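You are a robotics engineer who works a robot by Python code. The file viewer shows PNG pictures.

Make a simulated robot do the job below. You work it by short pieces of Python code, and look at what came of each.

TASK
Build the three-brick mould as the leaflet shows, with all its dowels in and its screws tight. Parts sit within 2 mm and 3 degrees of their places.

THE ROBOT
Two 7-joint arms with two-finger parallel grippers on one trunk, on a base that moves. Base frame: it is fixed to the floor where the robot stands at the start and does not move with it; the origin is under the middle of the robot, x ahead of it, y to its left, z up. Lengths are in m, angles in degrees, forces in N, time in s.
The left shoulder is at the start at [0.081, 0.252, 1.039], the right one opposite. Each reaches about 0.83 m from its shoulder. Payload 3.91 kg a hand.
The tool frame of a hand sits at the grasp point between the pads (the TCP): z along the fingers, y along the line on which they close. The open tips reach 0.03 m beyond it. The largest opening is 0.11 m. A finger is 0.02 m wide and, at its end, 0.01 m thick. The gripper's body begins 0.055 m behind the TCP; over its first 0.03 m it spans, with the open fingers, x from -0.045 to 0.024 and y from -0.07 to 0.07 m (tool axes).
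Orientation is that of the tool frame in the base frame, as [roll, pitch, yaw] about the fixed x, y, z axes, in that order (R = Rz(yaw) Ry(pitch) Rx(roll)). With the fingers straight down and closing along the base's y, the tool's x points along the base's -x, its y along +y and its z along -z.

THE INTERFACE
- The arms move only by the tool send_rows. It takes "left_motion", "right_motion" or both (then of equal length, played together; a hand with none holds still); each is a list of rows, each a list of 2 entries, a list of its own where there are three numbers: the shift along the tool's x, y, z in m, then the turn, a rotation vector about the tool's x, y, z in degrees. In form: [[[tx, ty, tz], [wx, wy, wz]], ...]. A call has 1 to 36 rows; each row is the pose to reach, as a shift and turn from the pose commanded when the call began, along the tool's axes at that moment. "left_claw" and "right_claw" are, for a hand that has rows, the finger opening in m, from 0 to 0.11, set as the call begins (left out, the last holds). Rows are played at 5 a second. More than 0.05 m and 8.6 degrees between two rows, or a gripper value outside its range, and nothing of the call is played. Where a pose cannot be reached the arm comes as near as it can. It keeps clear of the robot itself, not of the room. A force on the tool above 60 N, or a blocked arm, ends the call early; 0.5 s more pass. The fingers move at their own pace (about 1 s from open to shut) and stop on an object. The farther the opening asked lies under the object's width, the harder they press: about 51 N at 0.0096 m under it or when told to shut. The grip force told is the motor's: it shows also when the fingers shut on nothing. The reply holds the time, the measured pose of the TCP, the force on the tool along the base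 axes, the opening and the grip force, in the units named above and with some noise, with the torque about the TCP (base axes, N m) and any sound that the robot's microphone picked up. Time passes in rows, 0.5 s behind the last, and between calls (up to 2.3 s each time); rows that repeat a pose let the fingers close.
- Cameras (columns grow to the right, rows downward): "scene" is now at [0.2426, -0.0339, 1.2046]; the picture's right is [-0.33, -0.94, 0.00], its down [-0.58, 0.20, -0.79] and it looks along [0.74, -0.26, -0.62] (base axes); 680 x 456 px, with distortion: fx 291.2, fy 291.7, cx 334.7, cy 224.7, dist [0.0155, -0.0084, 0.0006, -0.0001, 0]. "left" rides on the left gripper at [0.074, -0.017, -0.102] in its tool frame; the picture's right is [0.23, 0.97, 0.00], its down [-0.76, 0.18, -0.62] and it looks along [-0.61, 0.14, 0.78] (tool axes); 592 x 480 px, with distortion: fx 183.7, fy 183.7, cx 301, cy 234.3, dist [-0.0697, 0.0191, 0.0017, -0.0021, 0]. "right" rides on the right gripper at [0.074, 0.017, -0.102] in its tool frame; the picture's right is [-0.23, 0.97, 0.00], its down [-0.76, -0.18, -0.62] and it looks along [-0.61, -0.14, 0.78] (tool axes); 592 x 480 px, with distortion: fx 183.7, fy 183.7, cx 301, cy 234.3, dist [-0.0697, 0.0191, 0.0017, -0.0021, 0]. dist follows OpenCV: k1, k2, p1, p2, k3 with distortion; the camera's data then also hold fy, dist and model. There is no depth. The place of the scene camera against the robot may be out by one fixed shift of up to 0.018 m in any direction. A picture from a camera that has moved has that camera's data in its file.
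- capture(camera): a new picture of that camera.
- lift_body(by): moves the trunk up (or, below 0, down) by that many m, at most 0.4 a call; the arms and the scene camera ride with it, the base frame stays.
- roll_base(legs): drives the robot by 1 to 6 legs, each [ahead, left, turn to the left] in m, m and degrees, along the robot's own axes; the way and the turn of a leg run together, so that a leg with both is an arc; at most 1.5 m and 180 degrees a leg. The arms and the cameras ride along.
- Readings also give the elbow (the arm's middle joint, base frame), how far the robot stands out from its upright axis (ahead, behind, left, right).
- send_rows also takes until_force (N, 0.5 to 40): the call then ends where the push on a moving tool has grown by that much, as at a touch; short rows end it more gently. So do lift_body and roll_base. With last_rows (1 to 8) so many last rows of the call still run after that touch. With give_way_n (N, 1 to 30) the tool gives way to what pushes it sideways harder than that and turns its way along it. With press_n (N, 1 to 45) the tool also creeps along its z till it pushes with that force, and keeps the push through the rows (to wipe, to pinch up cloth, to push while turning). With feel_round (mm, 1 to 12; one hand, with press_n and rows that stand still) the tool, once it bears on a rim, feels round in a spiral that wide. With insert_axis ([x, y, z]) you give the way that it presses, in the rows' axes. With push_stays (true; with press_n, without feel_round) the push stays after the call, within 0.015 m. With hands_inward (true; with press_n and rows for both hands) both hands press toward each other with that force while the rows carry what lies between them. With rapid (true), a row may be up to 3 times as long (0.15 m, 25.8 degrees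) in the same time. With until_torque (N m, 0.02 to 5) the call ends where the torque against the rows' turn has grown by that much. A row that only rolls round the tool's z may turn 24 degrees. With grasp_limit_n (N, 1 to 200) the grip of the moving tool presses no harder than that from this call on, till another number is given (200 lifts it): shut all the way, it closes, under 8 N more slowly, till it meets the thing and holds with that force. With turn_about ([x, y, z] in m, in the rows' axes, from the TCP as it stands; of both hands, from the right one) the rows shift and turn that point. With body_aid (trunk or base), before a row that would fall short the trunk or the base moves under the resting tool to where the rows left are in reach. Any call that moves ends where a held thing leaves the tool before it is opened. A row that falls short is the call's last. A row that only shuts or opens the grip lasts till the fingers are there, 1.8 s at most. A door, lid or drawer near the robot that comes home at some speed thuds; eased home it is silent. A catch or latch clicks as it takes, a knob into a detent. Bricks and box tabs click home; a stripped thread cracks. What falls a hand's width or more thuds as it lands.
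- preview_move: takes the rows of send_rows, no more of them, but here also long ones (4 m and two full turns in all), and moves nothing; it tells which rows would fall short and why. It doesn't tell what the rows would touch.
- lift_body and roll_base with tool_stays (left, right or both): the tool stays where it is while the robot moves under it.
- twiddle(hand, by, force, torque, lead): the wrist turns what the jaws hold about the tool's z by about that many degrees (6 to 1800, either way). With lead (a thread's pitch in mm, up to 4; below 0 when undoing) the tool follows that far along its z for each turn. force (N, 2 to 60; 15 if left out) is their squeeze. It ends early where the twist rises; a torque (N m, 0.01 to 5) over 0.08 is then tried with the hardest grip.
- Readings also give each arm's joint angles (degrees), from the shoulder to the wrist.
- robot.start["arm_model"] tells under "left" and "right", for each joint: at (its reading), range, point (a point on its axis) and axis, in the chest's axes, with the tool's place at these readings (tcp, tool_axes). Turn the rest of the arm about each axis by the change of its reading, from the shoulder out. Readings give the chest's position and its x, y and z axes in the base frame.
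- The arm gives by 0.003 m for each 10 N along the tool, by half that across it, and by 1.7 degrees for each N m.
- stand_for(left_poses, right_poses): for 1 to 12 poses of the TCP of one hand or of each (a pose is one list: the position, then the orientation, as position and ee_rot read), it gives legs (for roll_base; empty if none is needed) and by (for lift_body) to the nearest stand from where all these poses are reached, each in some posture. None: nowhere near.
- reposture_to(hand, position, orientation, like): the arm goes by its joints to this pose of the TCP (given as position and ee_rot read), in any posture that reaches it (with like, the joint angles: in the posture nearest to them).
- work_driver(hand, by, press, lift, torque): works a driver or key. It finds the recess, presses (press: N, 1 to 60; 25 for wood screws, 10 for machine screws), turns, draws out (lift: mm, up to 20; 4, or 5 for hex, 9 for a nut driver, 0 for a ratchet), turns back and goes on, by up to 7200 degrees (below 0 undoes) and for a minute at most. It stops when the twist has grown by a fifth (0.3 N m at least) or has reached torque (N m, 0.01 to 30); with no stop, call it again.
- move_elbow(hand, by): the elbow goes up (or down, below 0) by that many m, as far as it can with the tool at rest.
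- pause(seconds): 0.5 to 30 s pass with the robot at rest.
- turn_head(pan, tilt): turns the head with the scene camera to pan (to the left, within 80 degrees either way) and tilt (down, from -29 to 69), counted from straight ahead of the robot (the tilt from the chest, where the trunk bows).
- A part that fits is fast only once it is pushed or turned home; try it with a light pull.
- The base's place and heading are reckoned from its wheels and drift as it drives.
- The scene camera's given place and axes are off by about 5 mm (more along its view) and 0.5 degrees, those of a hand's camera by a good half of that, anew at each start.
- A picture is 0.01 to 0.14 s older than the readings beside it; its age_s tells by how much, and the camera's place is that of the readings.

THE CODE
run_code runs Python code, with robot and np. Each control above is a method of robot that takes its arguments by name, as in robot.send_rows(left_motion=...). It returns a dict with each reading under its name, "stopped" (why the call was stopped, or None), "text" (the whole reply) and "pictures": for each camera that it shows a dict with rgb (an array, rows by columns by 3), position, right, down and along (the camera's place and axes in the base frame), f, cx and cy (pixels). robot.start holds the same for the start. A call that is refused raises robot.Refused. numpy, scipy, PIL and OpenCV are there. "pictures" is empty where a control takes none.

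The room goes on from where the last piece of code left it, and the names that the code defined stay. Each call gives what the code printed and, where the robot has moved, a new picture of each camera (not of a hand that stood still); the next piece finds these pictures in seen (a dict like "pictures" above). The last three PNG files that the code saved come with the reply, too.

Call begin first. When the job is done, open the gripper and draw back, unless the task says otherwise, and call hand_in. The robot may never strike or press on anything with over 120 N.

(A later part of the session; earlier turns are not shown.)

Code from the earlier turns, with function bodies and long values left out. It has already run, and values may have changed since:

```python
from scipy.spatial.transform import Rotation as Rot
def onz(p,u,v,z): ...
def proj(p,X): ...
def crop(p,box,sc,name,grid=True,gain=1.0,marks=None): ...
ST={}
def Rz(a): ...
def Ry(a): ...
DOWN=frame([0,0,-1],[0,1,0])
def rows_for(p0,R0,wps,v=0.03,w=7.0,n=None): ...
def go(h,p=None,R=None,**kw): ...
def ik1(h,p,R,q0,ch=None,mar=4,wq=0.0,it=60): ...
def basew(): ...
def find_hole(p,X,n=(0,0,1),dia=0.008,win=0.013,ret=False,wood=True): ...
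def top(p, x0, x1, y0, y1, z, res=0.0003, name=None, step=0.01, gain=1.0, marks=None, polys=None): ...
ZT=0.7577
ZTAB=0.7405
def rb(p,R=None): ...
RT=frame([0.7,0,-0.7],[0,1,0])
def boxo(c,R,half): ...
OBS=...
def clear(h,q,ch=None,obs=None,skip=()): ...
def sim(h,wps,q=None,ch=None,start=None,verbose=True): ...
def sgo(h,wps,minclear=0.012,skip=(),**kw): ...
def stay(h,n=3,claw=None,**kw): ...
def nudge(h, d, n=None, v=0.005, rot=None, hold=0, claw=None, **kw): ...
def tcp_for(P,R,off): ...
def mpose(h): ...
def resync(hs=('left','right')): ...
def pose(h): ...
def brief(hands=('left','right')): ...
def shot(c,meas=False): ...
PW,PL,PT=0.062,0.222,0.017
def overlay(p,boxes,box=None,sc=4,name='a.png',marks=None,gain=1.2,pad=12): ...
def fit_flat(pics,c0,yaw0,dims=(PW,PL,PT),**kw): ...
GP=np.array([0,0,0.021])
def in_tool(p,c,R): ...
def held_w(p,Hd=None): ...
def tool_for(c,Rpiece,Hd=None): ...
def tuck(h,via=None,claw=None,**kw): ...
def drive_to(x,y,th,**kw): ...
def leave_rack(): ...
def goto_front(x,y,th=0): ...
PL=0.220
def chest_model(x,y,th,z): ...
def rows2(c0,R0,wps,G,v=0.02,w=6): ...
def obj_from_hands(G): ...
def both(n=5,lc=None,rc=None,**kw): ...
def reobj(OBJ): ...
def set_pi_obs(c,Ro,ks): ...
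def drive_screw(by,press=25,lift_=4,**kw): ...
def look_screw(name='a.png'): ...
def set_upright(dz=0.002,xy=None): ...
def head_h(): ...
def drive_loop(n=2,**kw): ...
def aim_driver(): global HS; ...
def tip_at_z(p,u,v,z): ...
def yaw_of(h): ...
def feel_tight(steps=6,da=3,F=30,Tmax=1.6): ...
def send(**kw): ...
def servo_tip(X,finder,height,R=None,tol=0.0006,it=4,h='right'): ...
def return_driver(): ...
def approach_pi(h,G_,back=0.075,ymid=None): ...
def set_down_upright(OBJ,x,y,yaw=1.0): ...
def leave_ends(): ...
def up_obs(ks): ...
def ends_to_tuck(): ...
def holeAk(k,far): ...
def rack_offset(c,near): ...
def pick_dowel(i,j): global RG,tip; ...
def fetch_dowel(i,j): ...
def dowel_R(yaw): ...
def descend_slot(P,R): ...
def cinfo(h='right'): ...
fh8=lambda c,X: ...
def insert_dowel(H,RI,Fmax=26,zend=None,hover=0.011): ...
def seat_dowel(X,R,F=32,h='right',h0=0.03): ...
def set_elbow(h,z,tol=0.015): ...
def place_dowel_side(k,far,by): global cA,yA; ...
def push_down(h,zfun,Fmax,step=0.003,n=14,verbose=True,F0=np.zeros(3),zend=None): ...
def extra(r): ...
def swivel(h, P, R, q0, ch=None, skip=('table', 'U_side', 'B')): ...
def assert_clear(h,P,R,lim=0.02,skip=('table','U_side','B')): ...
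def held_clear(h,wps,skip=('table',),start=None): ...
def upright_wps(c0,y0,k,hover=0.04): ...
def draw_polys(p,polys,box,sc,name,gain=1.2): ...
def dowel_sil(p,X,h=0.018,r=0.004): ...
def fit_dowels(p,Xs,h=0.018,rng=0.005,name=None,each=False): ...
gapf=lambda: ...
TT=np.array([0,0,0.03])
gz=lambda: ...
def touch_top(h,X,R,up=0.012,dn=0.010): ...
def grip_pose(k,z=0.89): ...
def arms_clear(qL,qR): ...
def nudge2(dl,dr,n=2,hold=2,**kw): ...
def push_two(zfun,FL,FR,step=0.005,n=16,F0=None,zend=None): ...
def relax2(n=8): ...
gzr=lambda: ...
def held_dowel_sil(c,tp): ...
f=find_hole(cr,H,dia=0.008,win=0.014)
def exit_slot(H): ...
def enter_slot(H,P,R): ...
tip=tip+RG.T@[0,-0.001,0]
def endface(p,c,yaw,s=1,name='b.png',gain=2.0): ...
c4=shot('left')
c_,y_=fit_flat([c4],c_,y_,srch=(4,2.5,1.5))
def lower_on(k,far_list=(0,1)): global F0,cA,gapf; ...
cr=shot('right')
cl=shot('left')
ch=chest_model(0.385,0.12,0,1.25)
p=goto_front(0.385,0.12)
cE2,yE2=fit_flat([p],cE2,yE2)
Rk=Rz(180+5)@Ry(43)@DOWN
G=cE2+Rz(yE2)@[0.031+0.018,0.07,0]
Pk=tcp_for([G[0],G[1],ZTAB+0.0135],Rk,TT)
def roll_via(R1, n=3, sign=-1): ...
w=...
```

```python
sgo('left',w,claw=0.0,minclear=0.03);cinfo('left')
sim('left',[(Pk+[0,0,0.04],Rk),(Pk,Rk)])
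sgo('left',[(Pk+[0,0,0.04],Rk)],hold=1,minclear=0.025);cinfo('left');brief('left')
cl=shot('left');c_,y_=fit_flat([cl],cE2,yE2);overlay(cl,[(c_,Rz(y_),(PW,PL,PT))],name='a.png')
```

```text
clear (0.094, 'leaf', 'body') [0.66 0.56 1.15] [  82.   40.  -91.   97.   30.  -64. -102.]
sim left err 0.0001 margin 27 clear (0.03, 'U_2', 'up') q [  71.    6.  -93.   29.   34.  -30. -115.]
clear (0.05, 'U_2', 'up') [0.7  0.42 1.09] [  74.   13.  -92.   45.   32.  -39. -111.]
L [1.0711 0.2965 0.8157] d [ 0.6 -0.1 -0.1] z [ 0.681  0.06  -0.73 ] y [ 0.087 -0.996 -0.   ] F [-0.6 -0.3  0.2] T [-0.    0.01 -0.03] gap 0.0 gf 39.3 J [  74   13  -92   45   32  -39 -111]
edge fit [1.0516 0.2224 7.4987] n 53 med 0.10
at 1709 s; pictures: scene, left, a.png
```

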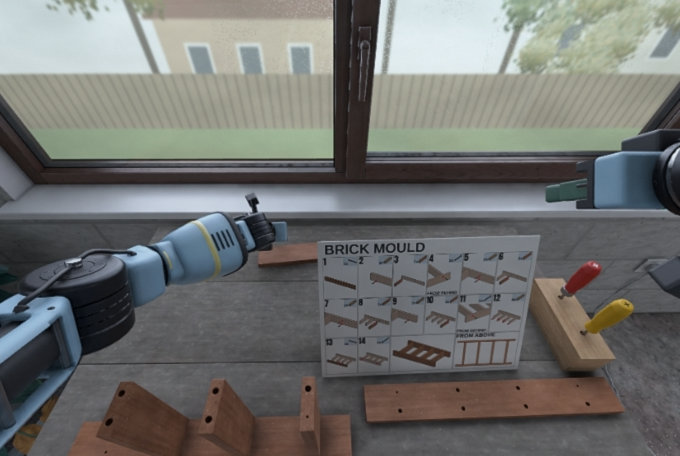

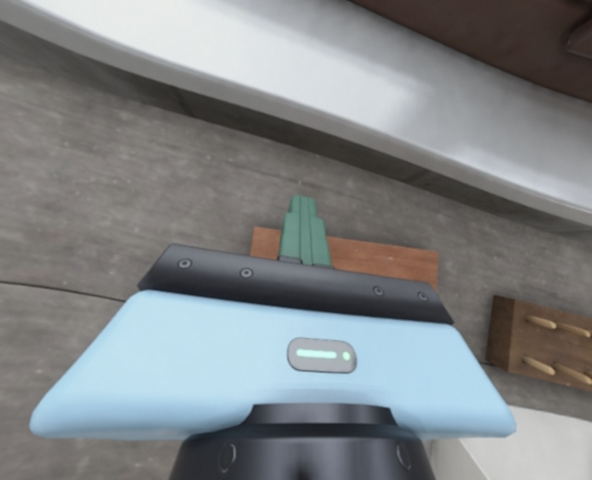

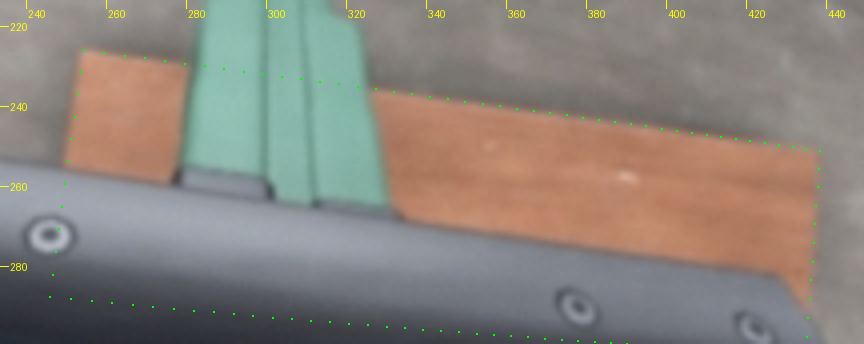

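```python
set_elbow('left',1.15,0.01);cinfo('left')
r=go('left',Pk+[0.002,0,0],Rk,v=0.005,until_force=5,hold=1);print(r['stopped']);cinfo('left');brief('left')
for i in range(2):
    r=nudge('left',[-0.05,-0.004,0],v=0.006,until_force=12);print(r['stopped']);cinfo('left');brief('left')
    if r['stopped']:break
```

```text
clear (0.1, 'leaf', 'fore') [0.73 0.39 1.14] [  88.    7. -134.   45.   52.  -28.  -88.]
None
clear (0.058, 'U_2', 'up') [0.7  0.37 1.09] [  78.    3. -125.   28.   54.  -24. -102.]
L [1.0724 0.298  0.7765] d [0.1 0.8 0.3] z [ 0.681  0.061 -0.73 ] y [ 0.089 -0.996 -0.001] F [-0.   0.4  0.3] T [-0.02  0.02  0.03] gap 0.0 gf 39.5 J [  78    3 -125   28   54  -24 -102]
None
clear (0.072, 'U_2', 'fore') [0.71 0.43 1.11] [  81.   15. -120.   56.   29.  -37.  -81.]
L [1.0213 0.2933 0.7779] d [-0.6  0.   1. ] z [ 0.683  0.057 -0.728] y [ 0.09  -0.996  0.006] F [ 0.9  0.5 -0.8] T [0.02 0.01 0.01] gap 0.0 gf 39.4 J [  81   15 -120   56   29  -37  -81]
None
clear (0.06, 'U_2', 'fore') [0.7  0.46 1.12] [  81.   21. -119.   72.   21.  -46.  -74.]
L [0.9712 0.2892 0.778 ] d [-0.4 -0.   0.7] z [ 0.684  0.056 -0.728] y [ 0.091 -0.996  0.009] F [0.7 0.4 1.9] T [-0.03 -0.03  0.01] gap 0.0 gf 39.3 J [  81   21 -119   72   21  -46  -74]
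at 1718 s; pictures: scene, left
```

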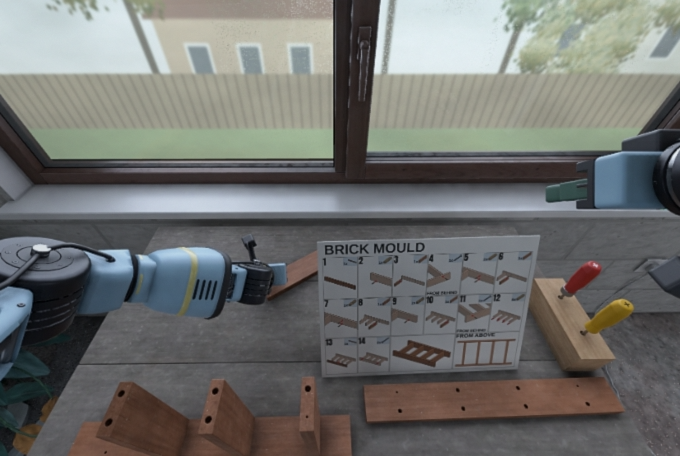

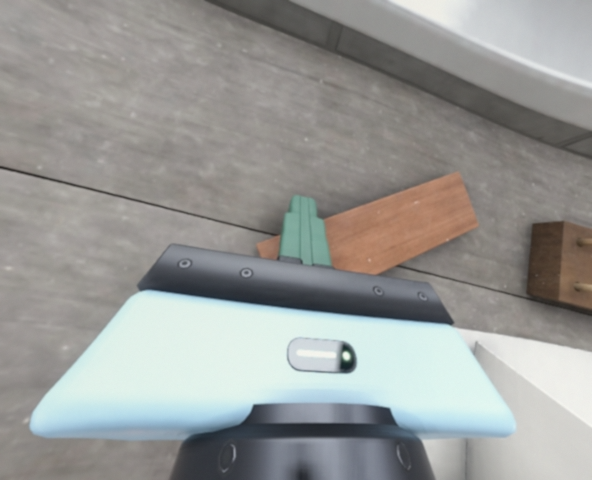

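```python
nudge('left',[0.004,0,0.05],v=0.012,claw=None);stay('left',5,claw=0.085)
cl=shot('left');cE2,yE2=fit_flat([cl],[1.0,0.225],40,srch=(12,7,4,2.5));overlay(cl,[(cE2,Rz(yE2),(PW,PL,PT))],name='a.png')
def flat_grip(c,yaw,along=0.0,lean=40):
    R=Rz(90+yaw)@Ry(lean)@DOWN;G=np.array(c)+Rz(yaw)@[0,along,0];return tcp_for([G[0],G[1],ZTAB+0.0155],R,GP),R
for al,lean in((0,40),(0.03,40),(0.03,25)):
    P,R=flat_grip(cE2,yE2,al,lean);w=[(P+[0,0,0.05],R),(P,R)];q,_,_=sim('left',w)
    for ye,ce in((-20,[0.82,0.42]),(-35,[0.82,0.42]),(-45,[0.80,0.42])):
        P2,R2=flat_grip(ce+[0],ye,al,lean);print('   lay',ye,end=' ');sim('left',[(P+[-0.03,0.04,0.05],R),(P2+[0,0,0.05],R2),(P2,R2)],q=q,start=w[-1])
```

```text
edge fit [ 0.9924  0.2126 37.2928] n 68 med 0.46
sim left err 0.0001 margin 1 clear (0.054, 'table', 'body') q [  89.   10. -145.   52.   29.   13. -102.]
   lay -20 sim left err 0.0001 margin 1 clear (0.054, 'table', 'body') q [  89.   36. -143.   57.   -8.   56. -137.]
   lay -35 sim left err 0.0001 margin 1 clear (0.054, 'table', 'body') q [  87.   30. -143.   47.  -12.   67. -144.]
   lay -45 sim left err 0.0001 margin 1 clear (0.054, 'table', 'body') q [  88.   29. -144.   50.  -18.   69. -148.]
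sim left err 0.0000 margin 4 clear (0.054, 'table', 'body') q [  89.   16. -140.   60.   27.    9. -106.]
   lay -20 sim left err 0.0000 margin 1 clear (0.054, 'table', 'body') q [  87.   35. -143.   49.   -6.   62. -139.]
   lay -35 sim left err 0.0001 margin 1 clear (0.054, 'table', 'body') q [  82.   27. -143.   32.  -10.   77. -148.]
   lay -45 sim left err 0.0001 margin 1 clear (0.054, 'table', 'body') q [  83.   26. -144.   35.  -15.   77. -152.]
sim left err 0.0684 margin 1 clear (0.079, 'leaf', 'body') q [  89.   21. -123.   63.   79.  -24. -171.]
   lay -20 sim left err 0.0848 margin 1 clear (0.069, 'table', 'body') q [  93.   41. -139.   68.  -33.   44. -118.]
   lay -35 sim left err 0.0839 margin 1 clear (0.069, 'table', 'body') q [  92.   35. -139.   60.  -34.   53. -130.]
   lay -45 sim left err 0.0833 margin 1 clear (0.069, 'table', 'body') q [  93.   35. -139.   63.  -38.   54. -135.]
at 1721 s; pictures: scene, left, a.png
```

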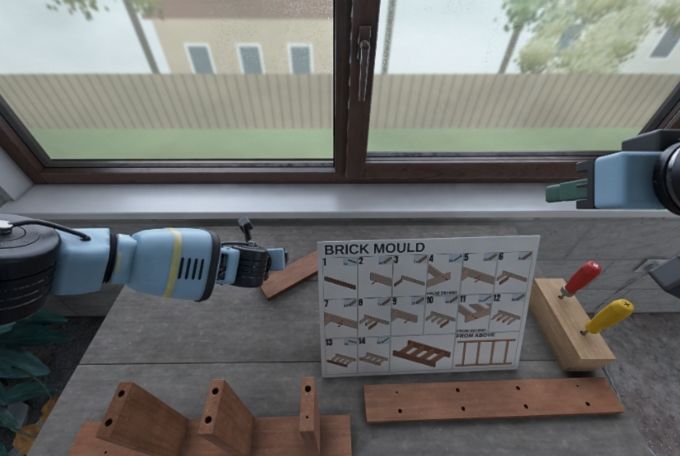

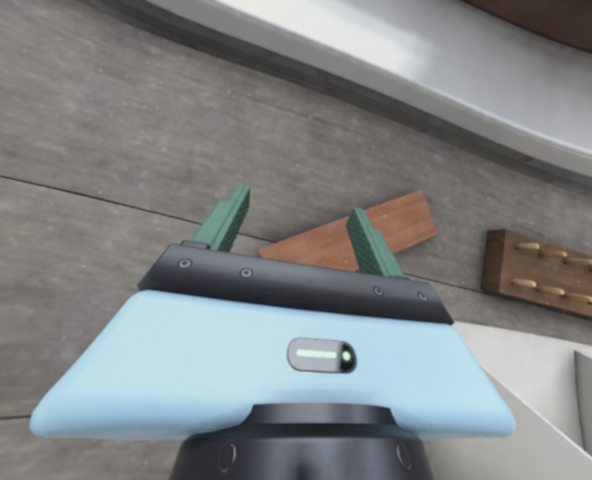

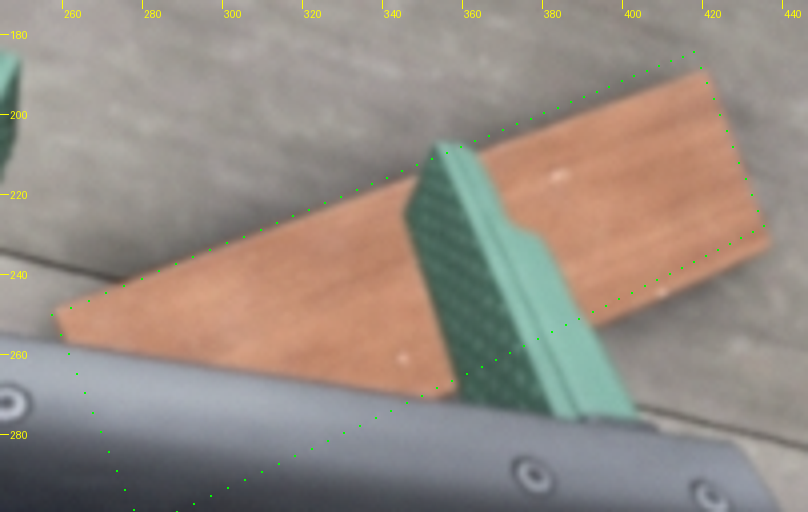

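```python
yE2=35.5;cE2=np.array([0.990,0.2115,0.7492])
set_elbow('left',1.11,0.01)
P,R=flat_grip(cE2,yE2,0.02,40)
sgo('left',[(P+[0,0,0.05],R)],hold=1,minclear=0.025);cinfo('left')
cl=shot('left');cE2,yE2=fit_flat([cl],cE2,yE2);overlay(cl,[(cE2,Rz(yE2),(PW,PL,PT))],name='a.png')
P,R=flat_grip(cE2,yE2,0.02,40);go('left',P+[0,0,0.022],R,v=0.012,hold=1)
cl=shot('left');cE2,yE2=fit_flat([cl],cE2,yE2,srch=(4,2.5,1.5));P,R=flat_grip(cE2,yE2,0.02,40)
r=go('left',P,R,v=0.005,until_force=5,hold=1);print(r['stopped']);cinfo('left')
if not r['stopped']:
    stay('left',6,claw=0.04);brief('left')
    c4=shot('left');c_,y_=fit_flat([c4],cE2,yE2,srch=(4,2.5,1.5));HELD=in_tool(c4,c_,Rz(y_));print(HELD)
    nudge('left',[0,0,0.03],v=0.008);brief('left')
```

```text
clear (0.1, 'leaf', 'body') [0.73 0.45 1.2 ] [  98.   16. -145.   67.   33.    9. -109.]
edge fit [ 0.9905  0.2119 35.288 ] n 99 med 0.08
edge fit [ 0.9911  0.2119 35.2993] n 98 med 0.07
None
clear (0.101, 'U_2', 'fore') [0.72 0.43 1.15] [  89.   14. -142.   56.   26.   12. -104.]
L [0.9716 0.2396 0.7722] d [-0.2  0.3  0.1] z [ 0.37  -0.524 -0.767] y [-0.816 -0.579  0.001] F [ 0.5 -0.7 -0.7] T [-0.07 -0.1  -0.03] gap 0.0614 gf 51.3 J [  89   14 -142   56   26   12 -104]
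edge fit [ 0.9913  0.2122 35.2304] n 77 med 0.11
(array([ 0.0109, -0.0003,  0.039 ]), array([[ 0.0024, -0.7672,  0.6414],
       [-1.    , -0.002 ,  0.0013],
       [ 0.0003, -0.6415, -0.7672]]))
L [0.9704 0.2388 0.8017] d [-1.3 -0.5 -0.4] z [ 0.369 -0.521 -0.769] y [-0.816 -0.578  0.   ] F [-0.2 -0.2 -2.1] T [0.05 0.08 0.  ] gap 0.0614 gf 50.7 J [  95   16 -143   63   25   10 -103]
at 1730 s; pictures: scene, left, a.png
```

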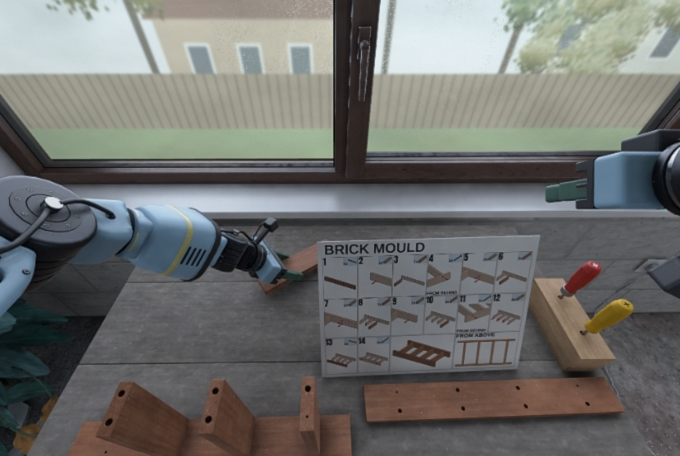

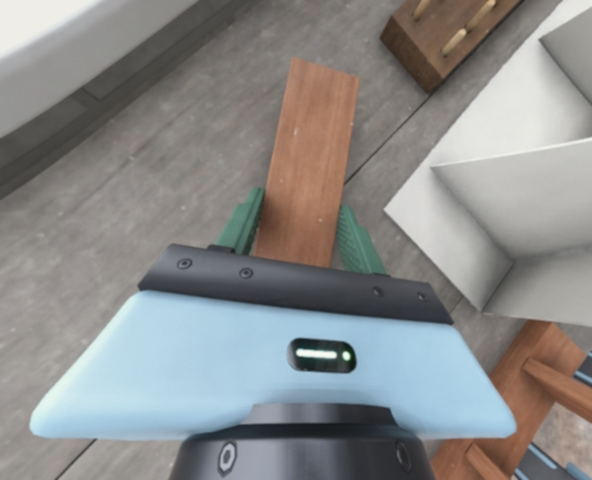

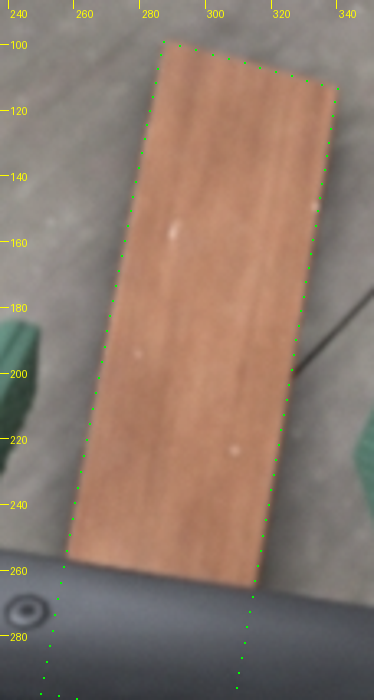

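```python
def lay_flat(c,yaw,via=()):
    c=np.array([c[0],c[1],ZT-PT/2]);w=list(via)+[tool_for(c+[0,0,0.03],Rz(yaw))];print(held_clear('left',w))
    sgo('left',w,v=0.02,w=6,hold=1,minclear=0.02,skip=('table',))
    r=nudge('left',[0,0,-0.036],n=18,until_force=3);print('down',r['stopped'] is not None,np.round((held_w(dict(tp=mpose('left')[0],tR=mpose('left')[1]))[0]-c)*1000,1))
    stay('left',5,claw=0.085);nudge('left',[0,0,0.06],v=0.015)
lay_flat([0.85,0.38],10,via=[tool_for([0.93,0.33,0.79],Rz(30))])
cE2,yE2=np.array([0.85,0.38,0.7492]),190.
P,R=flat_grip(cE2,yE2,0,0)
for sg in(-1,1):
    Rs=roll_via(R,3,sg);w=list(zip([[0.85,0.41,0.88],[0.85,0.39,0.88],P+[0,0,0.06]],Rs));q,_,_=sim('left',w)
```

```text
(0.068, 'leaf_foot', array([0.96, 0.26, 0.8 ]))
down True [-1.9 -0.1  0. ]
sim left err 0.0001 margin 1 clear (0.118, 'table', 'body') q [ 109.   29. -146.   90.  -78.   39.  152.]
sim left err 0.0482 margin 1 clear (0.097, 'U_2', 'cam') q [ 109.   30. -146.  101. -112.   38. -171.]
at 1739 s; pictures: scene, left
```

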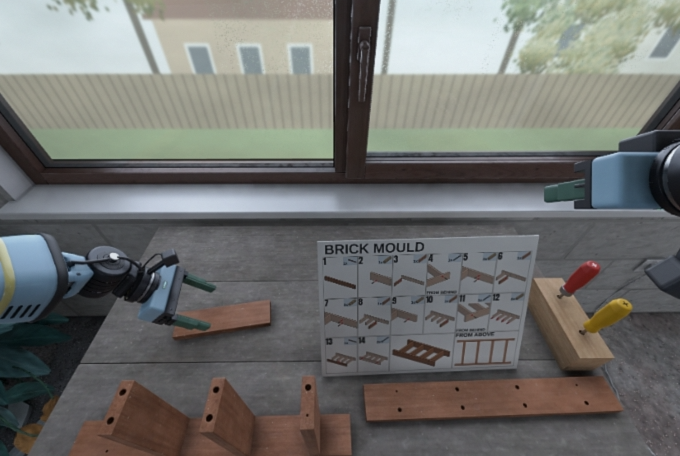

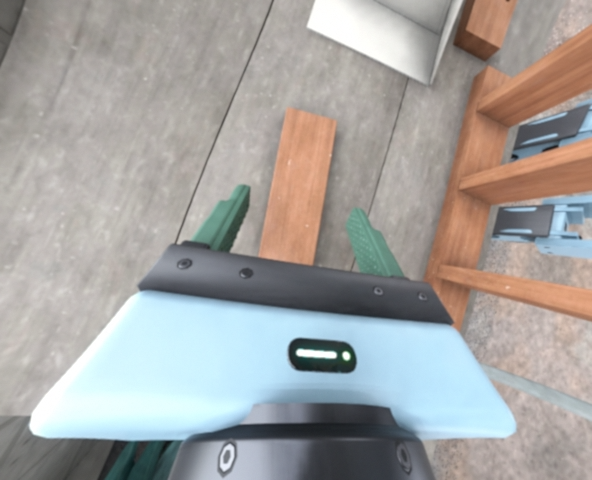

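```python
brief('left')
Rh0=Rz(180)@Ry(40)@DOWN
w=[([0.90,0.36,0.88],Rz(130)@Ry(40)@DOWN),([0.93,0.36,0.90],Rh0),([0.87,0.38,0.88],Rz(230)@Ry(15)@DOWN),(P+[0,0,0.06],R)]
q=None;st=None
for x in w:q,_,_=sim('left',[x],q=q,start=st);st=x
```

```text
L [0.8429 0.4117 0.8333] d [ 0.4 -0.7  0.8] z [ 0.11  -0.635 -0.765] y [-0.985 -0.173  0.001] F [-0.  -0.2  0.3] T [-0.03 -0.01 -0.02] gap 0.0848 gf 0.0 J [  92   53 -127   82  -28   33  -99]
sim left err 0.0001 margin 2 clear (0.123, 'U_2', 'body') q [ 109.   42. -145.   95.  -23.    2.  -66.]
sim left err 0.0001 margin 1 clear (0.113, 'U_2', 'fore') q [ 111.   33. -141.  102.   28.  -42.  -68.]
sim left err 0.0000 margin 6 clear (0.121, 'U_2', 'fore') q [ 109.   32. -135.   97.   76.  -55.  -59.]
sim left err 0.0000 margin 13 clear (0.127, 'U_2', 'fore') q [ 100.   37. -129.   90.   89.  -51.  -27.]
at 1739 s; pictures: none, as the robot has not moved
```

```python
sgo('left',w,hold=1,minclear=0.03);brief('left')
cl=shot('left');cE2,yE2=fit_flat([cl],cE2,yE2)
R=Rz(90+yE2)@DOWN;P=tcp_for([cE2[0],cE2[1],ZTAB+0.004],R,TT)
go('left',P+[0,0,0.025],R,v=0.012,hold=1)
r=go('left',P,R,v=0.005,until_force=5,hold=1);print(r['stopped'])
if not r['stopped']:
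    stay('left',6,claw=0.04);brief('left')
    c4=shot('left');c_,y_=fit_flat([c4],cE2,yE2,srch=(4,2.5,1.5));HELD=in_tool(c4,c_,Rz(y_));print(HELD)
    nudge('left',[0,0,0.03],v=0.008)
    lay_flat([0.87,0.42],90,via=[tool_for([0.86,0.40,0.785],Rz(140))])
    cE2,yE2=np.array([0.87,0.42,0.7492]),90.
    cl=shot('left');cE2,yE2=fit_flat([cl],cE2,yE2);brief('left')
```

```text
L [0.8499 0.3814 0.8367] d [-0.1  0.8 -0.2] z [ 0.001  0.004 -1.   ] y [0.984 0.176 0.002] F [ 0.2  0.1 -0.1] T [-0.02  0.   -0.03] gap 0.0848 gf 0.0 J [  89   42 -110   90   79  -62  -28]
edge fit [  0.8486   0.3794 189.7276] n 122 med 0.13
None
L [0.8493 0.3795 0.7741] d [ 0.6  0.1 -0.4] z [ 0.001  0.004 -1.   ] y [0.986 0.165 0.002] F [-0.5  0.5  0.3] T [ 0.03 -0.02 -0.03] gap 0.0613 gf 51.2 J [  82   38 -111   81   77  -56  -30]
edge fit [  0.849    0.3798 189.6896] n 67 med 0.28
(array([0.0002, 0.0004, 0.0253]), array([[-0.0031, -1.    ,  0.0035],
       [-1.    ,  0.0031,  0.0017],
       [-0.0018, -0.0035, -1.    ]]))
(0.109, 'U_2', array([0.87, 0.41, 0.81]))
down True [-0.9 -0.9 -0.7]
edge fit [ 0.8691  0.4186 89.9843] n 121 med 0.33
L [0.8689 0.4202 0.8354] d [0.  0.5 1. ] z [ 0.002 -0.    -1.   ] y [-0.002 -1.     0.   ] F [ 0.9  0.4 -0.1] T [-0.03 -0.01  0.02] gap 0.0854 gf 0.0 J [  90   44 -112   84   84  -59 -136]
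at 1762 s; pictures: scene, left
```

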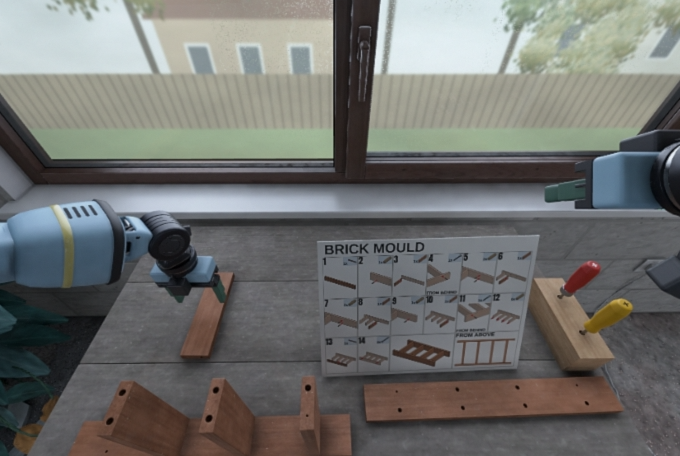

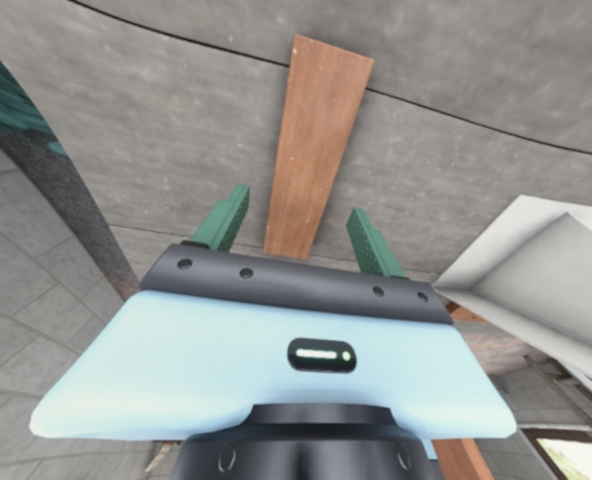

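```python
Rs=roll_via(RT,3,-1);sim('left',list(zip([[0.86,0.42,0.95],[0.86,0.40,1.05],rb([0.47,0.26,1.11])],Rs)))
Rs=roll_via(RT,3,-1);sgo('left',list(zip([[0.86,0.42,0.95],[0.86,0.40,1.05],rb([0.47,0.26,1.11])],Rs)));tuck('left',claw=0.085)
drive_to(0.25,0.10,0);tuck('right',claw=0.03);brief()
H=holeAk(3,True);print(H)
qs=np.array([25,-6,-49,98,-14,-106,74.])
for bx,by,th in((0.25,0.41,0),(0.25,0.41,12),(0.24,0.42,22),(0.23,0.42,30)):
    ch=chest_model(bx,by,th,1.25)
    for yw in(-30,-10,10):
        RI=dowel_R(yw);out=[]
        for dz in(0.03,-0.015):
            q,e=ik1('right',tcp_for(H+[0,0,dz],RI,tip),RI,qs,ch,mar=2,it=60);out.append('%.4f %s %s'%(e,np.round(q).astype(int),clear('right',q,ch,skip=('table','U_side','B'))))
        print(bx,by,th,yw,' | '.join(out))
```

```text
sim left err 0.0000 margin 13 clear (0.122, 'U_2', 'body') q [ 97.  62. -86. 131.  47. -76.  73.]
L [0.7187 0.3608 1.1111] d [ 0.4 -1.   0.5] z [ 0.708  0.001 -0.706] y [-0.002  1.    -0.001] F [ 0.  -0.1  0.2] T [ 0.01 -0.02  0.01] gap 0.0854 gf 0.0 J [ 58  50 -38 131  38 -94  54]
R [ 0.7143 -0.1566  1.1086] d [-1.1 -0.  -0.8] z [ 0.707 -0.002 -0.707] y [0.003 1.    0.   ] F [ 0.6  1.1 -0.7] T [ 0.01 -0.01  0.  ] gap 0.0299 gf 0.1 J [ 57  51 -38 132  38 -94  54]
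[0.6254 0.5186 0.7577]
0.25 0.41 0 -30 0.0000 [  32  -21  -53   74  -14 -101   83] (0.039, 'U_2', 'fore') | 0.0000 [ 31 -21 -53  66 -15 -93  85] (0.041, 'U_2', 'fore')
0.25 0.41 0 -10 0.0000 [ 32 -16 -56  81  -9 -97  66] (0.031, 'U_2', 'fore') | 0.0000 [ 31 -15 -57  73  -9 -90  68] (0.031, 'U_2', 'fore')
0.25 0.41 0 10 0.0000 [ 34 -10 -59  86   0 -93  50] (0.014, 'U_2', 'fore') | 0.0000 [ 33 -10 -60  79  -1 -86  52] (0.015, 'U_2', 'fore')
0.25 0.41 12 -30 0.0001 [  28  -15  -45   84  -18 -106   84] (0.032, 'U_2', 'fore') | 0.0000 [ 27 -14 -45  77 -18 -98  87] (0.033, 'U_2', 'fore')
0.25 0.41 12 -10 0.0000 [  29   -9  -50   90  -11 -102   70] (0.023, 'U_2', 'fore') | 0.0001 [ 28  -8 -50  84 -11 -95  72] (0.024, 'U_2', 'fore')
0.25 0.41 12 10 0.0001 [ 30  -2 -53  95  -2 -98  55] (0.006, 'U_2', 'fore') | 0.0000 [ 29  -2 -54  89  -3 -90  56] (0.007, 'U_2', 'fore')
0.24 0.42 22 -30 0.0001 [  25   -8  -39   94  -17 -109   86] (0.026, 'U_2', 'fore') | 0.0000 [  24   -7  -39   87  -17 -102   88] (0.028, 'U_2', 'fore')
0.24 0.42 22 -10 0.0000 [  25   -1  -43   99  -10 -105   72] (0.017, 'U_2', 'fore') | 0.0001 [ 24  -1 -44  93 -10 -98  74] (0.019, 'U_2', 'fore')
0.24 0.42 22 10 0.0000 [  26    5  -46  104   -2 -100   57] (0.0, 'U_2', 'fore') | 0.0000 [ 25   6 -47  97  -3 -93  59] (0.001, 'U_2', 'fore')
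0.23 0.42 30 -30 0.0000 [  23   -3  -34   99  -16 -112   87] (0.021, 'U_2', 'fore') | 0.0000 [  22   -2  -34   93  -16 -104   90] (0.022, 'U_2', 'fore')
0.23 0.42 30 -10 0.0000 [  23    4  -38  105  -10 -107   74] (0.011, 'U_2', 'fore') | 0.0000 [ 21   4 -39  98 -10 -99  76] (0.013, 'U_2', 'fore')
0.23 0.42 30 10 0.0000 [  23   10  -41  109   -2 -102   60] (-0.004, 'U_2', 'fore') | 0.0000 [ 22  11 -42 103  -2 -94  62] (-0.004, 'U_2', 'fore')
at 1773 s; pictures: scene, right, left
```

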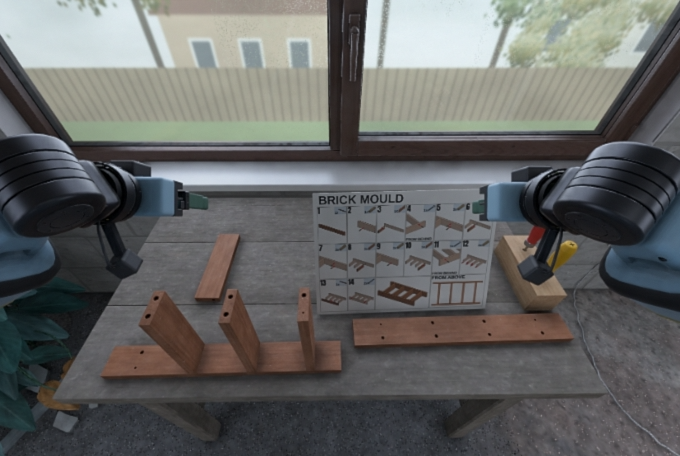

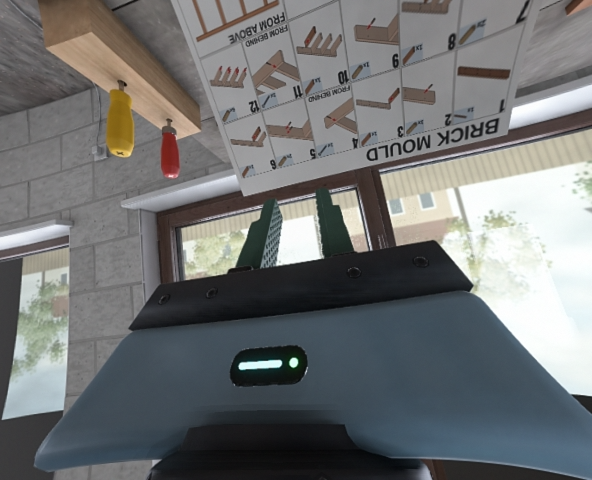

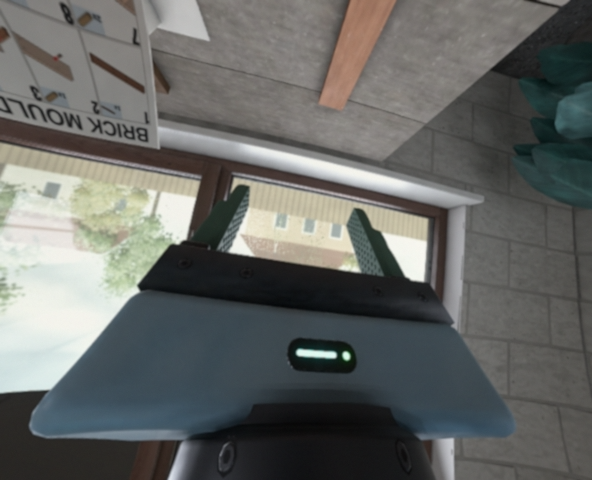

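```python
for bx,by,th in((0.22,0.41,0),(0.20,0.42,0),(0.22,0.42,-8)):
    ch=chest_model(bx,by,th,1.25)
    for yw in(-45,-30):
        RI=dowel_R(yw);out=[]
        for dz in(0.03,-0.015):
            q,e=ik1('right',tcp_for(H+[0,0,dz],RI,tip),RI,qs,ch,mar=2,it=60);out.append('%.4f %s %s'%(e,np.round(q).astype(int),clear('right',q,ch,skip=('table','U_side','B'))))
        print(bx,by,th,yw,' | '.join(out))
fetch_dowel(2,1)
c1=shot('right');draw_polys(c1,[held_dowel_sil(c1,tip)],(280,175,315,225),14,'b.png',gain=1.4)
```

```text
0.22 0.41 0 -45 0.0000 [  46  -21  -60   61    2 -101  105] (0.031, 'U_2', 'fore') | 0.0000 [ 48 -21 -66  52   7 -93 109] (0.027, 'U_2', 'fore')
0.22 0.41 0 -30 0.0000 [ 38 -21 -53  68  -9 -99  84] (0.041, 'U_2', 'fore') | 0.0001 [ 38 -21 -55  59  -9 -91  87] (0.041, 'U_2', 'fore')
0.2 0.42 0 -45 0.0000 [  47  -21  -57   59    0 -100  102] (0.038, 'U_2', 'fore') | 0.0000 [ 49 -21 -63  49   6 -91 106] (0.035, 'U_2', 'fore')
0.2 0.42 0 -30 0.0000 [ 39 -21 -50  66 -10 -97  81] (0.048, 'U_2', 'fore') | 0.0000 [ 40 -21 -52  57  -9 -89  84] (0.047, 'U_2', 'fore')
0.22 0.42 -8 -45 0.0056 [ 64 -21 -90  58  36 -91 119] (0.023, 'U_2', 'fore') | 0.0314 [ 54 -21 -80  51  21 -89 113] (0.014, 'U_2', 'fore')
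0.22 0.42 -8 -30 0.0000 [ 49 -21 -71  62  10 -95  92] (0.032, 'U_2', 'fore') | 0.0001 [ 55 -21 -86  53  24 -84 101] (0.022, 'U_2', 'fore')
reloc shift [-2.   3.2] rot 0.48 inl 27 / 27 med 0.15
reloc shift [-1.2  1.6] rot 0.21 inl 27 / 27 med 0.21
at [ 0.6371 -0.7219 87.5936]
rack off [[1.2, -0.6], [2.0, -0.6], [1.4, -0.7], [2.2, -0.8]]
rack off [[0.1, -0.7], [-0.3, -0.8], [0.2, -0.7]]
gap 0.0061 F [ 0.4 -0.4 -0.2] tip [ 0.0076 -0.001   0.0443]
at 1795 s; pictures: scene, right, left, a.png, b.png
```

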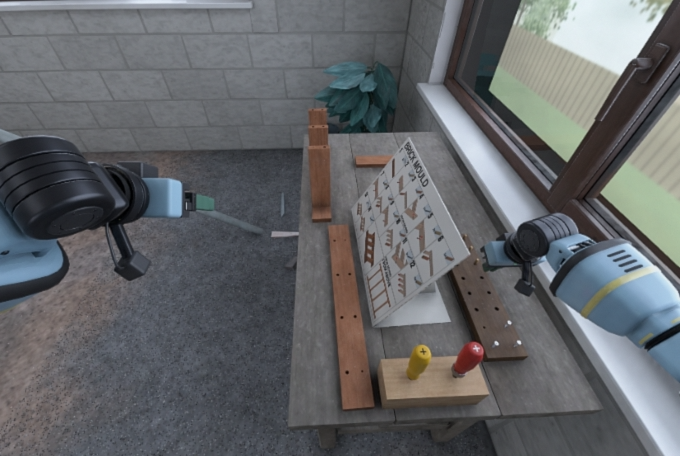

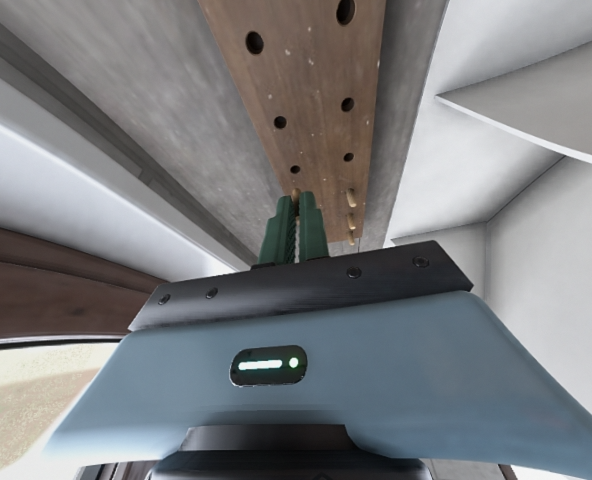

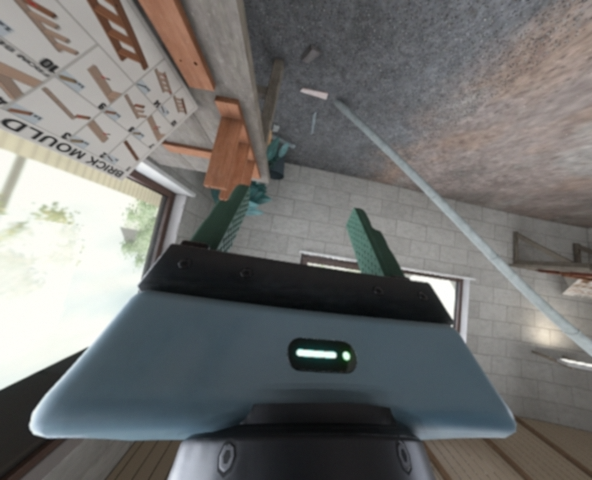

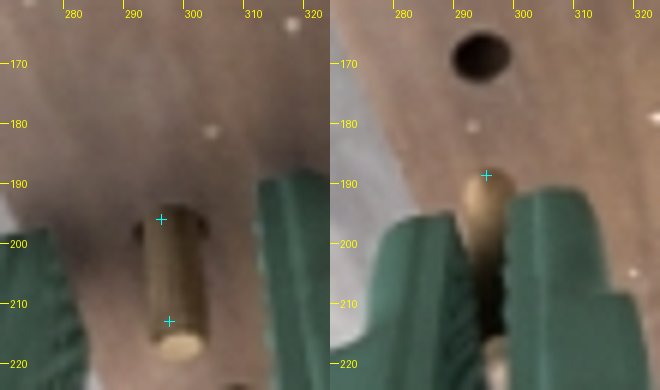

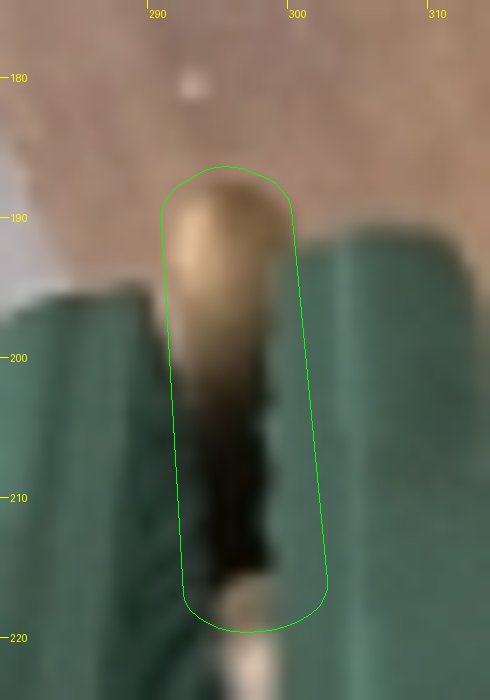

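```python
tip=tip+RG.T@[0,0.0009,0]
leave_rack();p=goto_front(0.21,0.41)
sgo('left',[(rb([0.42,0.37,1.24]),RT)])
H=holeAk(3,True);RI=dowel_R(-28);P=tcp_for(H+[0,0,0.03],RI,tip)
sgo('right',[(rb([0.47,-0.22,1.14]),Ry(-78)@DOWN)]);set_elbow('right',0.95);cinfo()
sgo('right',[([0.68,0.32,1.14],Ry(-78)@DOWN)],minclear=0.02);set_elbow('right',0.94);cinfo()
sgo('right',[([H[0]+0.05,H[1]+0.01,1.10],Ry(-78)@DOWN)],minclear=0.02);cinfo();set_elbow('right',0.93);cinfo()
w1=[([H[0]+0.04,H[1]+0.01,0.92],Ry(-75)@DOWN)];w2=[([H[0],H[1]+0.01,0.87],Ry(-55)@DOWN),(P,RI)]
q,_,_=sim('right',w1);q,_,_=sim('right',w2,q=q,start=w1[0]);print(clear('right',q,skip=('table','U_side','B')))
```

```text
reloc shift [13.4 -5.9] rot -0.71 inl 15 / 15 med 0.29
at [ 0.2223  0.3998 -1.3189]
clear (0.08, 'U_0', 'cam') [0.35 0.02 0.96] [ 28.  24. -20. 140.  -6. -77.  31.]
clear (0.085, 'U_2', 'cam') [0.39 0.14 0.95] [ 35.   3. -42. 132. -31. -85.  32.]
clear (0.057, 'U_1', 'up') [0.47 0.24 1.02] [ 57. -13. -73.  96. -35. -95.  65.]
clear (0.057, 'U_1', 'up') [0.47 0.24 1.02] [ 57. -13. -73.  96. -35. -95.  65.]
sim right err 0.0000 margin 11 clear (0.046, 'U_2', 'body') q [ 46. -10. -82.  79. -42. -83.  85.]
sim right err 0.0000 margin 1 clear (0.037, 'U_2', 'fore') q [ 42. -22. -58.  64.  -5. -98.  86.]
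(0.037, 'U_2', 'fore')
at 1824 s; pictures: scene, right, left
```

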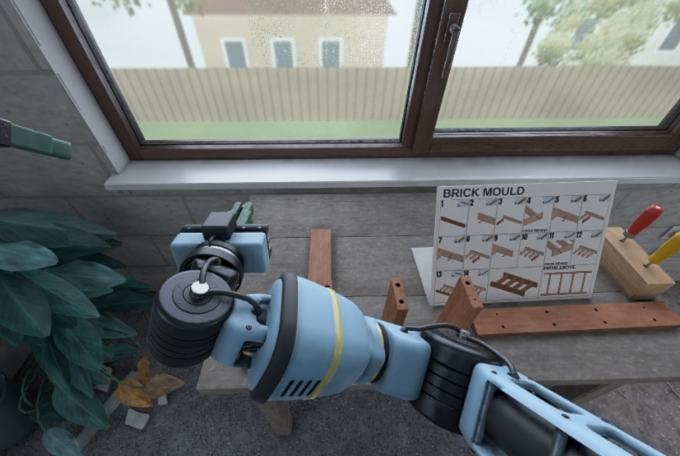

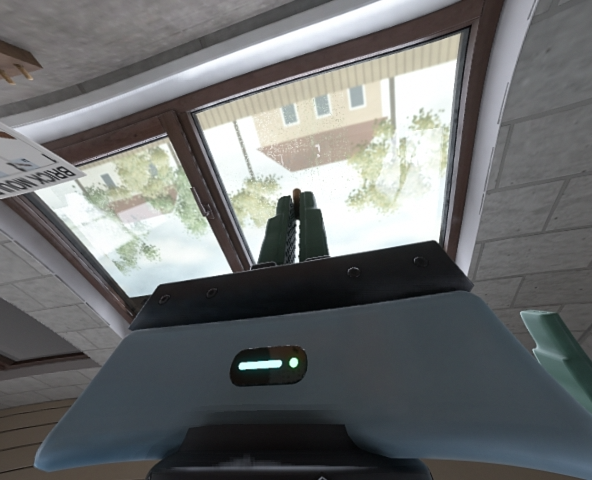

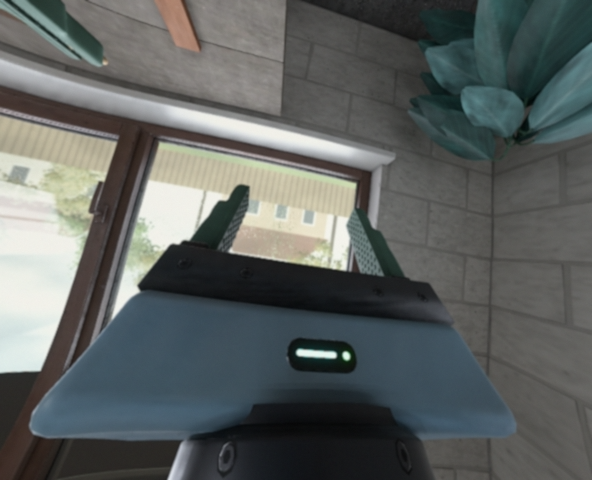

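```python
print(clear('right',ST['right_joint angles'],chest_model(0.21,0.46,0,1.25)))
drive_to(0.21,0.46,0);print(basew());cinfo()
def careful(h,wps,ez=None,lim=0.02,step=0.05,skip=('table','U_side','B')):
    p0,R0=pose(h)
    for p,R in rows_for(p0,R0,wps,step,12):
        sgo(h,[(p,R)],minclear=lim-0.005)
        c=clear(h,ST[h+'_joint angles'],skip=skip)
        if ez and c[0]<0.045 and c[2] in('fore','up'):set_elbow(h,ez,0.01);c=clear(h,ST[h+'_joint angles'],skip=skip)
        if c[0]<lim:raise RuntimeError('close %s'%(c,))
    cinfo(h)
careful('right',[([H[0]+0.05,H[1]+0.01,1.10],Ry(-78)@DOWN)],0.93);set_elbow('right',0.93);cinfo()
careful('right',w1,0.915);set_elbow('right',0.915,0.01);cinfo()
careful('right',w2,0.92);set_elbow('right',0.925,0.01);cinfo();stay('right',2)
cr=shot('right');f=find_hole(cr,H,dia=0.008,win=0.016);print(f)
crop(cr,(240,120,360,230),6,'a.png',marks=proj(cr,[H,holeAk(3,False)]))
```

```text
(0.068, 'U_1', 'up')
  >> stops so far: 1 | stopped in leg 1: the robot was blocked (the scanner: something stands in the base's way); the commanded pose is now the measured one
Traceback (most recent call last):
  File "code178", line 3, in <module>
    drive_to(0.21,0.46,0);print(basew());cinfo()
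    ~~~~~~~~^^^^^^^^^^^^^
  File "code71", line 20, in drive_to
    if r['stopped']: raise RuntimeError('drive stopped: %s'%r['stopped'])
                     ^^^^^^^^^^^^^^^^^^^^^^^^^^^^^^^^^^^^^^^^^^^^^^^^^^^^
RuntimeError: drive stopped: stopped in leg 1: the robot was blocked (the scanner: something stands in the base's way); the commanded pose is now the measured one
at 1828 s; pictures: scene, right, left
```

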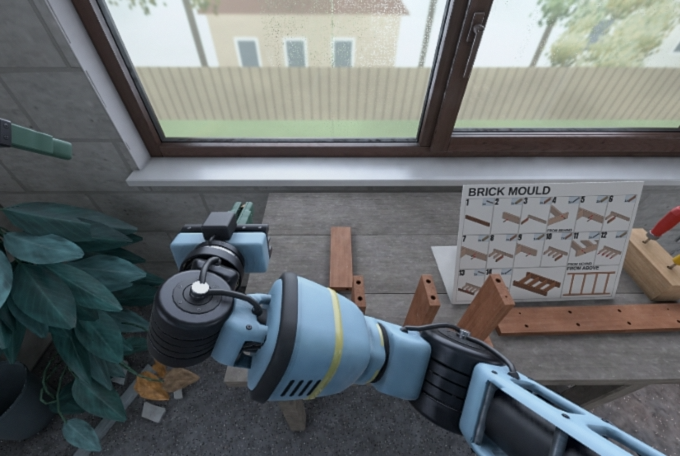

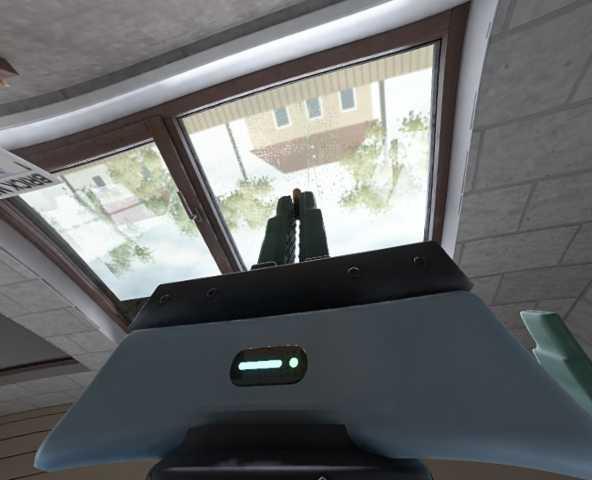

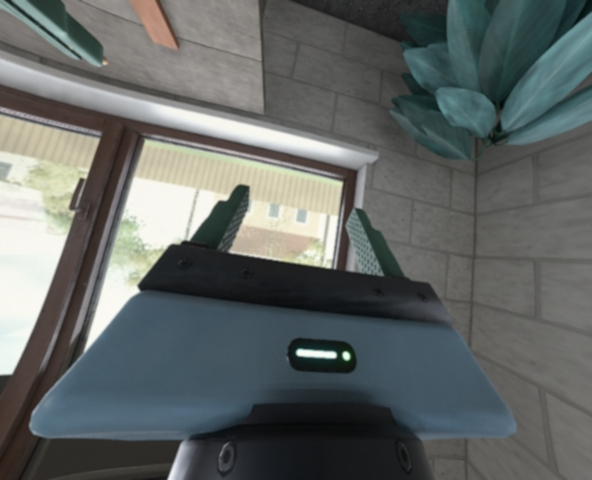

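```python
resync();print(basew());cinfo();brief()
def careful(h,wps,ez=None,lim=0.02,step=0.05,skip=('table','U_side','B')):
    p0,R0=pose(h)
    for p,R in rows_for(p0,R0,wps,step,12):
        sgo(h,[(p,R)],minclear=lim-0.005)
        c=clear(h,ST[h+'_joint angles'],skip=skip)
        if ez and c[0]<0.045 and c[2] in('fore','up'):set_elbow(h,ez,0.01);c=clear(h,ST[h+'_joint angles'],skip=skip)
        if c[0]<lim:raise RuntimeError('close %s'%(c,))
    cinfo(h)
careful('right',[([H[0]+0.05,H[1]+0.01,1.10],Ry(-78)@DOWN)],0.93);set_elbow('right',0.93);cinfo()
careful('right',w1,0.915);set_elbow('right',0.915,0.01);cinfo()
careful('right',w2,0.92);set_elbow('right',0.925,0.01);cinfo();stay('right',2)
cr=shot('right');f=find_hole(cr,H,dia=0.008,win=0.016);print(f)
crop(cr,(240,120,360,230),6,'a.png',marks=proj(cr,[H,holeAk(3,False)]))
```

```text
[ 0.2133  0.4442 -0.0189]
clear (0.061, 'U_1', 'up') [0.46 0.29 1.03] [ 57. -13. -73.  96. -35. -95.  65.]
L [0.6333 0.8157 1.2393] d [0. 0. 0.] z [ 0.708  0.012 -0.706] y [-0.02   1.    -0.002] F [ 0.2  0.2 -0.1] T [-0.02  0.   -0.01] gap 0.0854 gf 0.0 J [ 62  70 -17 131  68 -96  45]
R [0.664  0.5852 1.0997] d [0. 0. 0.] z [ 0.978  0.021 -0.21 ] y [-0.02   1.     0.003] F [ 0.1  0.1 -0.4] T [0.01 0.   0.01] gap 0.0061 gf 51.6 J [ 57 -13 -73  96 -35 -95  65]
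  >> stops so far: 1
  >> stops so far: 1
clear (0.052, 'U_1', 'up') [0.47 0.25 1.02] [ 56.  -4. -70. 105. -33. -96.  63.]
clear (0.081, 'U_2', 'fore') [0.43 0.27 0.99] [ 46.  -9. -62. 105. -42. -89.  53.]
  >> stops so far: 1
  >> stops so far: 1
  >> stops so far: 1
  >> stops so far: 1
clear (0.047, 'U_2', 'body') [0.38 0.24 0.95] [ 35.  -3. -69.  88. -50. -75.  75.]
clear (0.046, 'U_2', 'body') [0.36 0.25 0.94] [ 31.  -5. -64.  88. -54. -71.  72.]
  >> stops so far: 1
  >> stops so far: 1
  >> stops so far: 1
  >> stops so far: 1
  >> stops so far: 1
  >> stops so far: 1
clear (0.031, 'U_2', 'fore') [0.42 0.28 0.99] [  44.  -11.  -62.   76.    3. -101.   89.]
clear (0.031, 'U_2', 'fore') [0.42 0.28 0.98] [  44.  -11.  -62.   76.    3. -101.   89.]
  >> stops so far: 1
{'uv': array([294.8319, 164.3403]), 'P': array([0.6234, 0.5203, 0.7577]), 'd': np.float64(0.007940454788945357), 'dist': np.float64(0.18587349287213187), 'ca': np.float64(0.7835544803936044), 'im': None}
at 1841 s; pictures: scene, right, a.png
```

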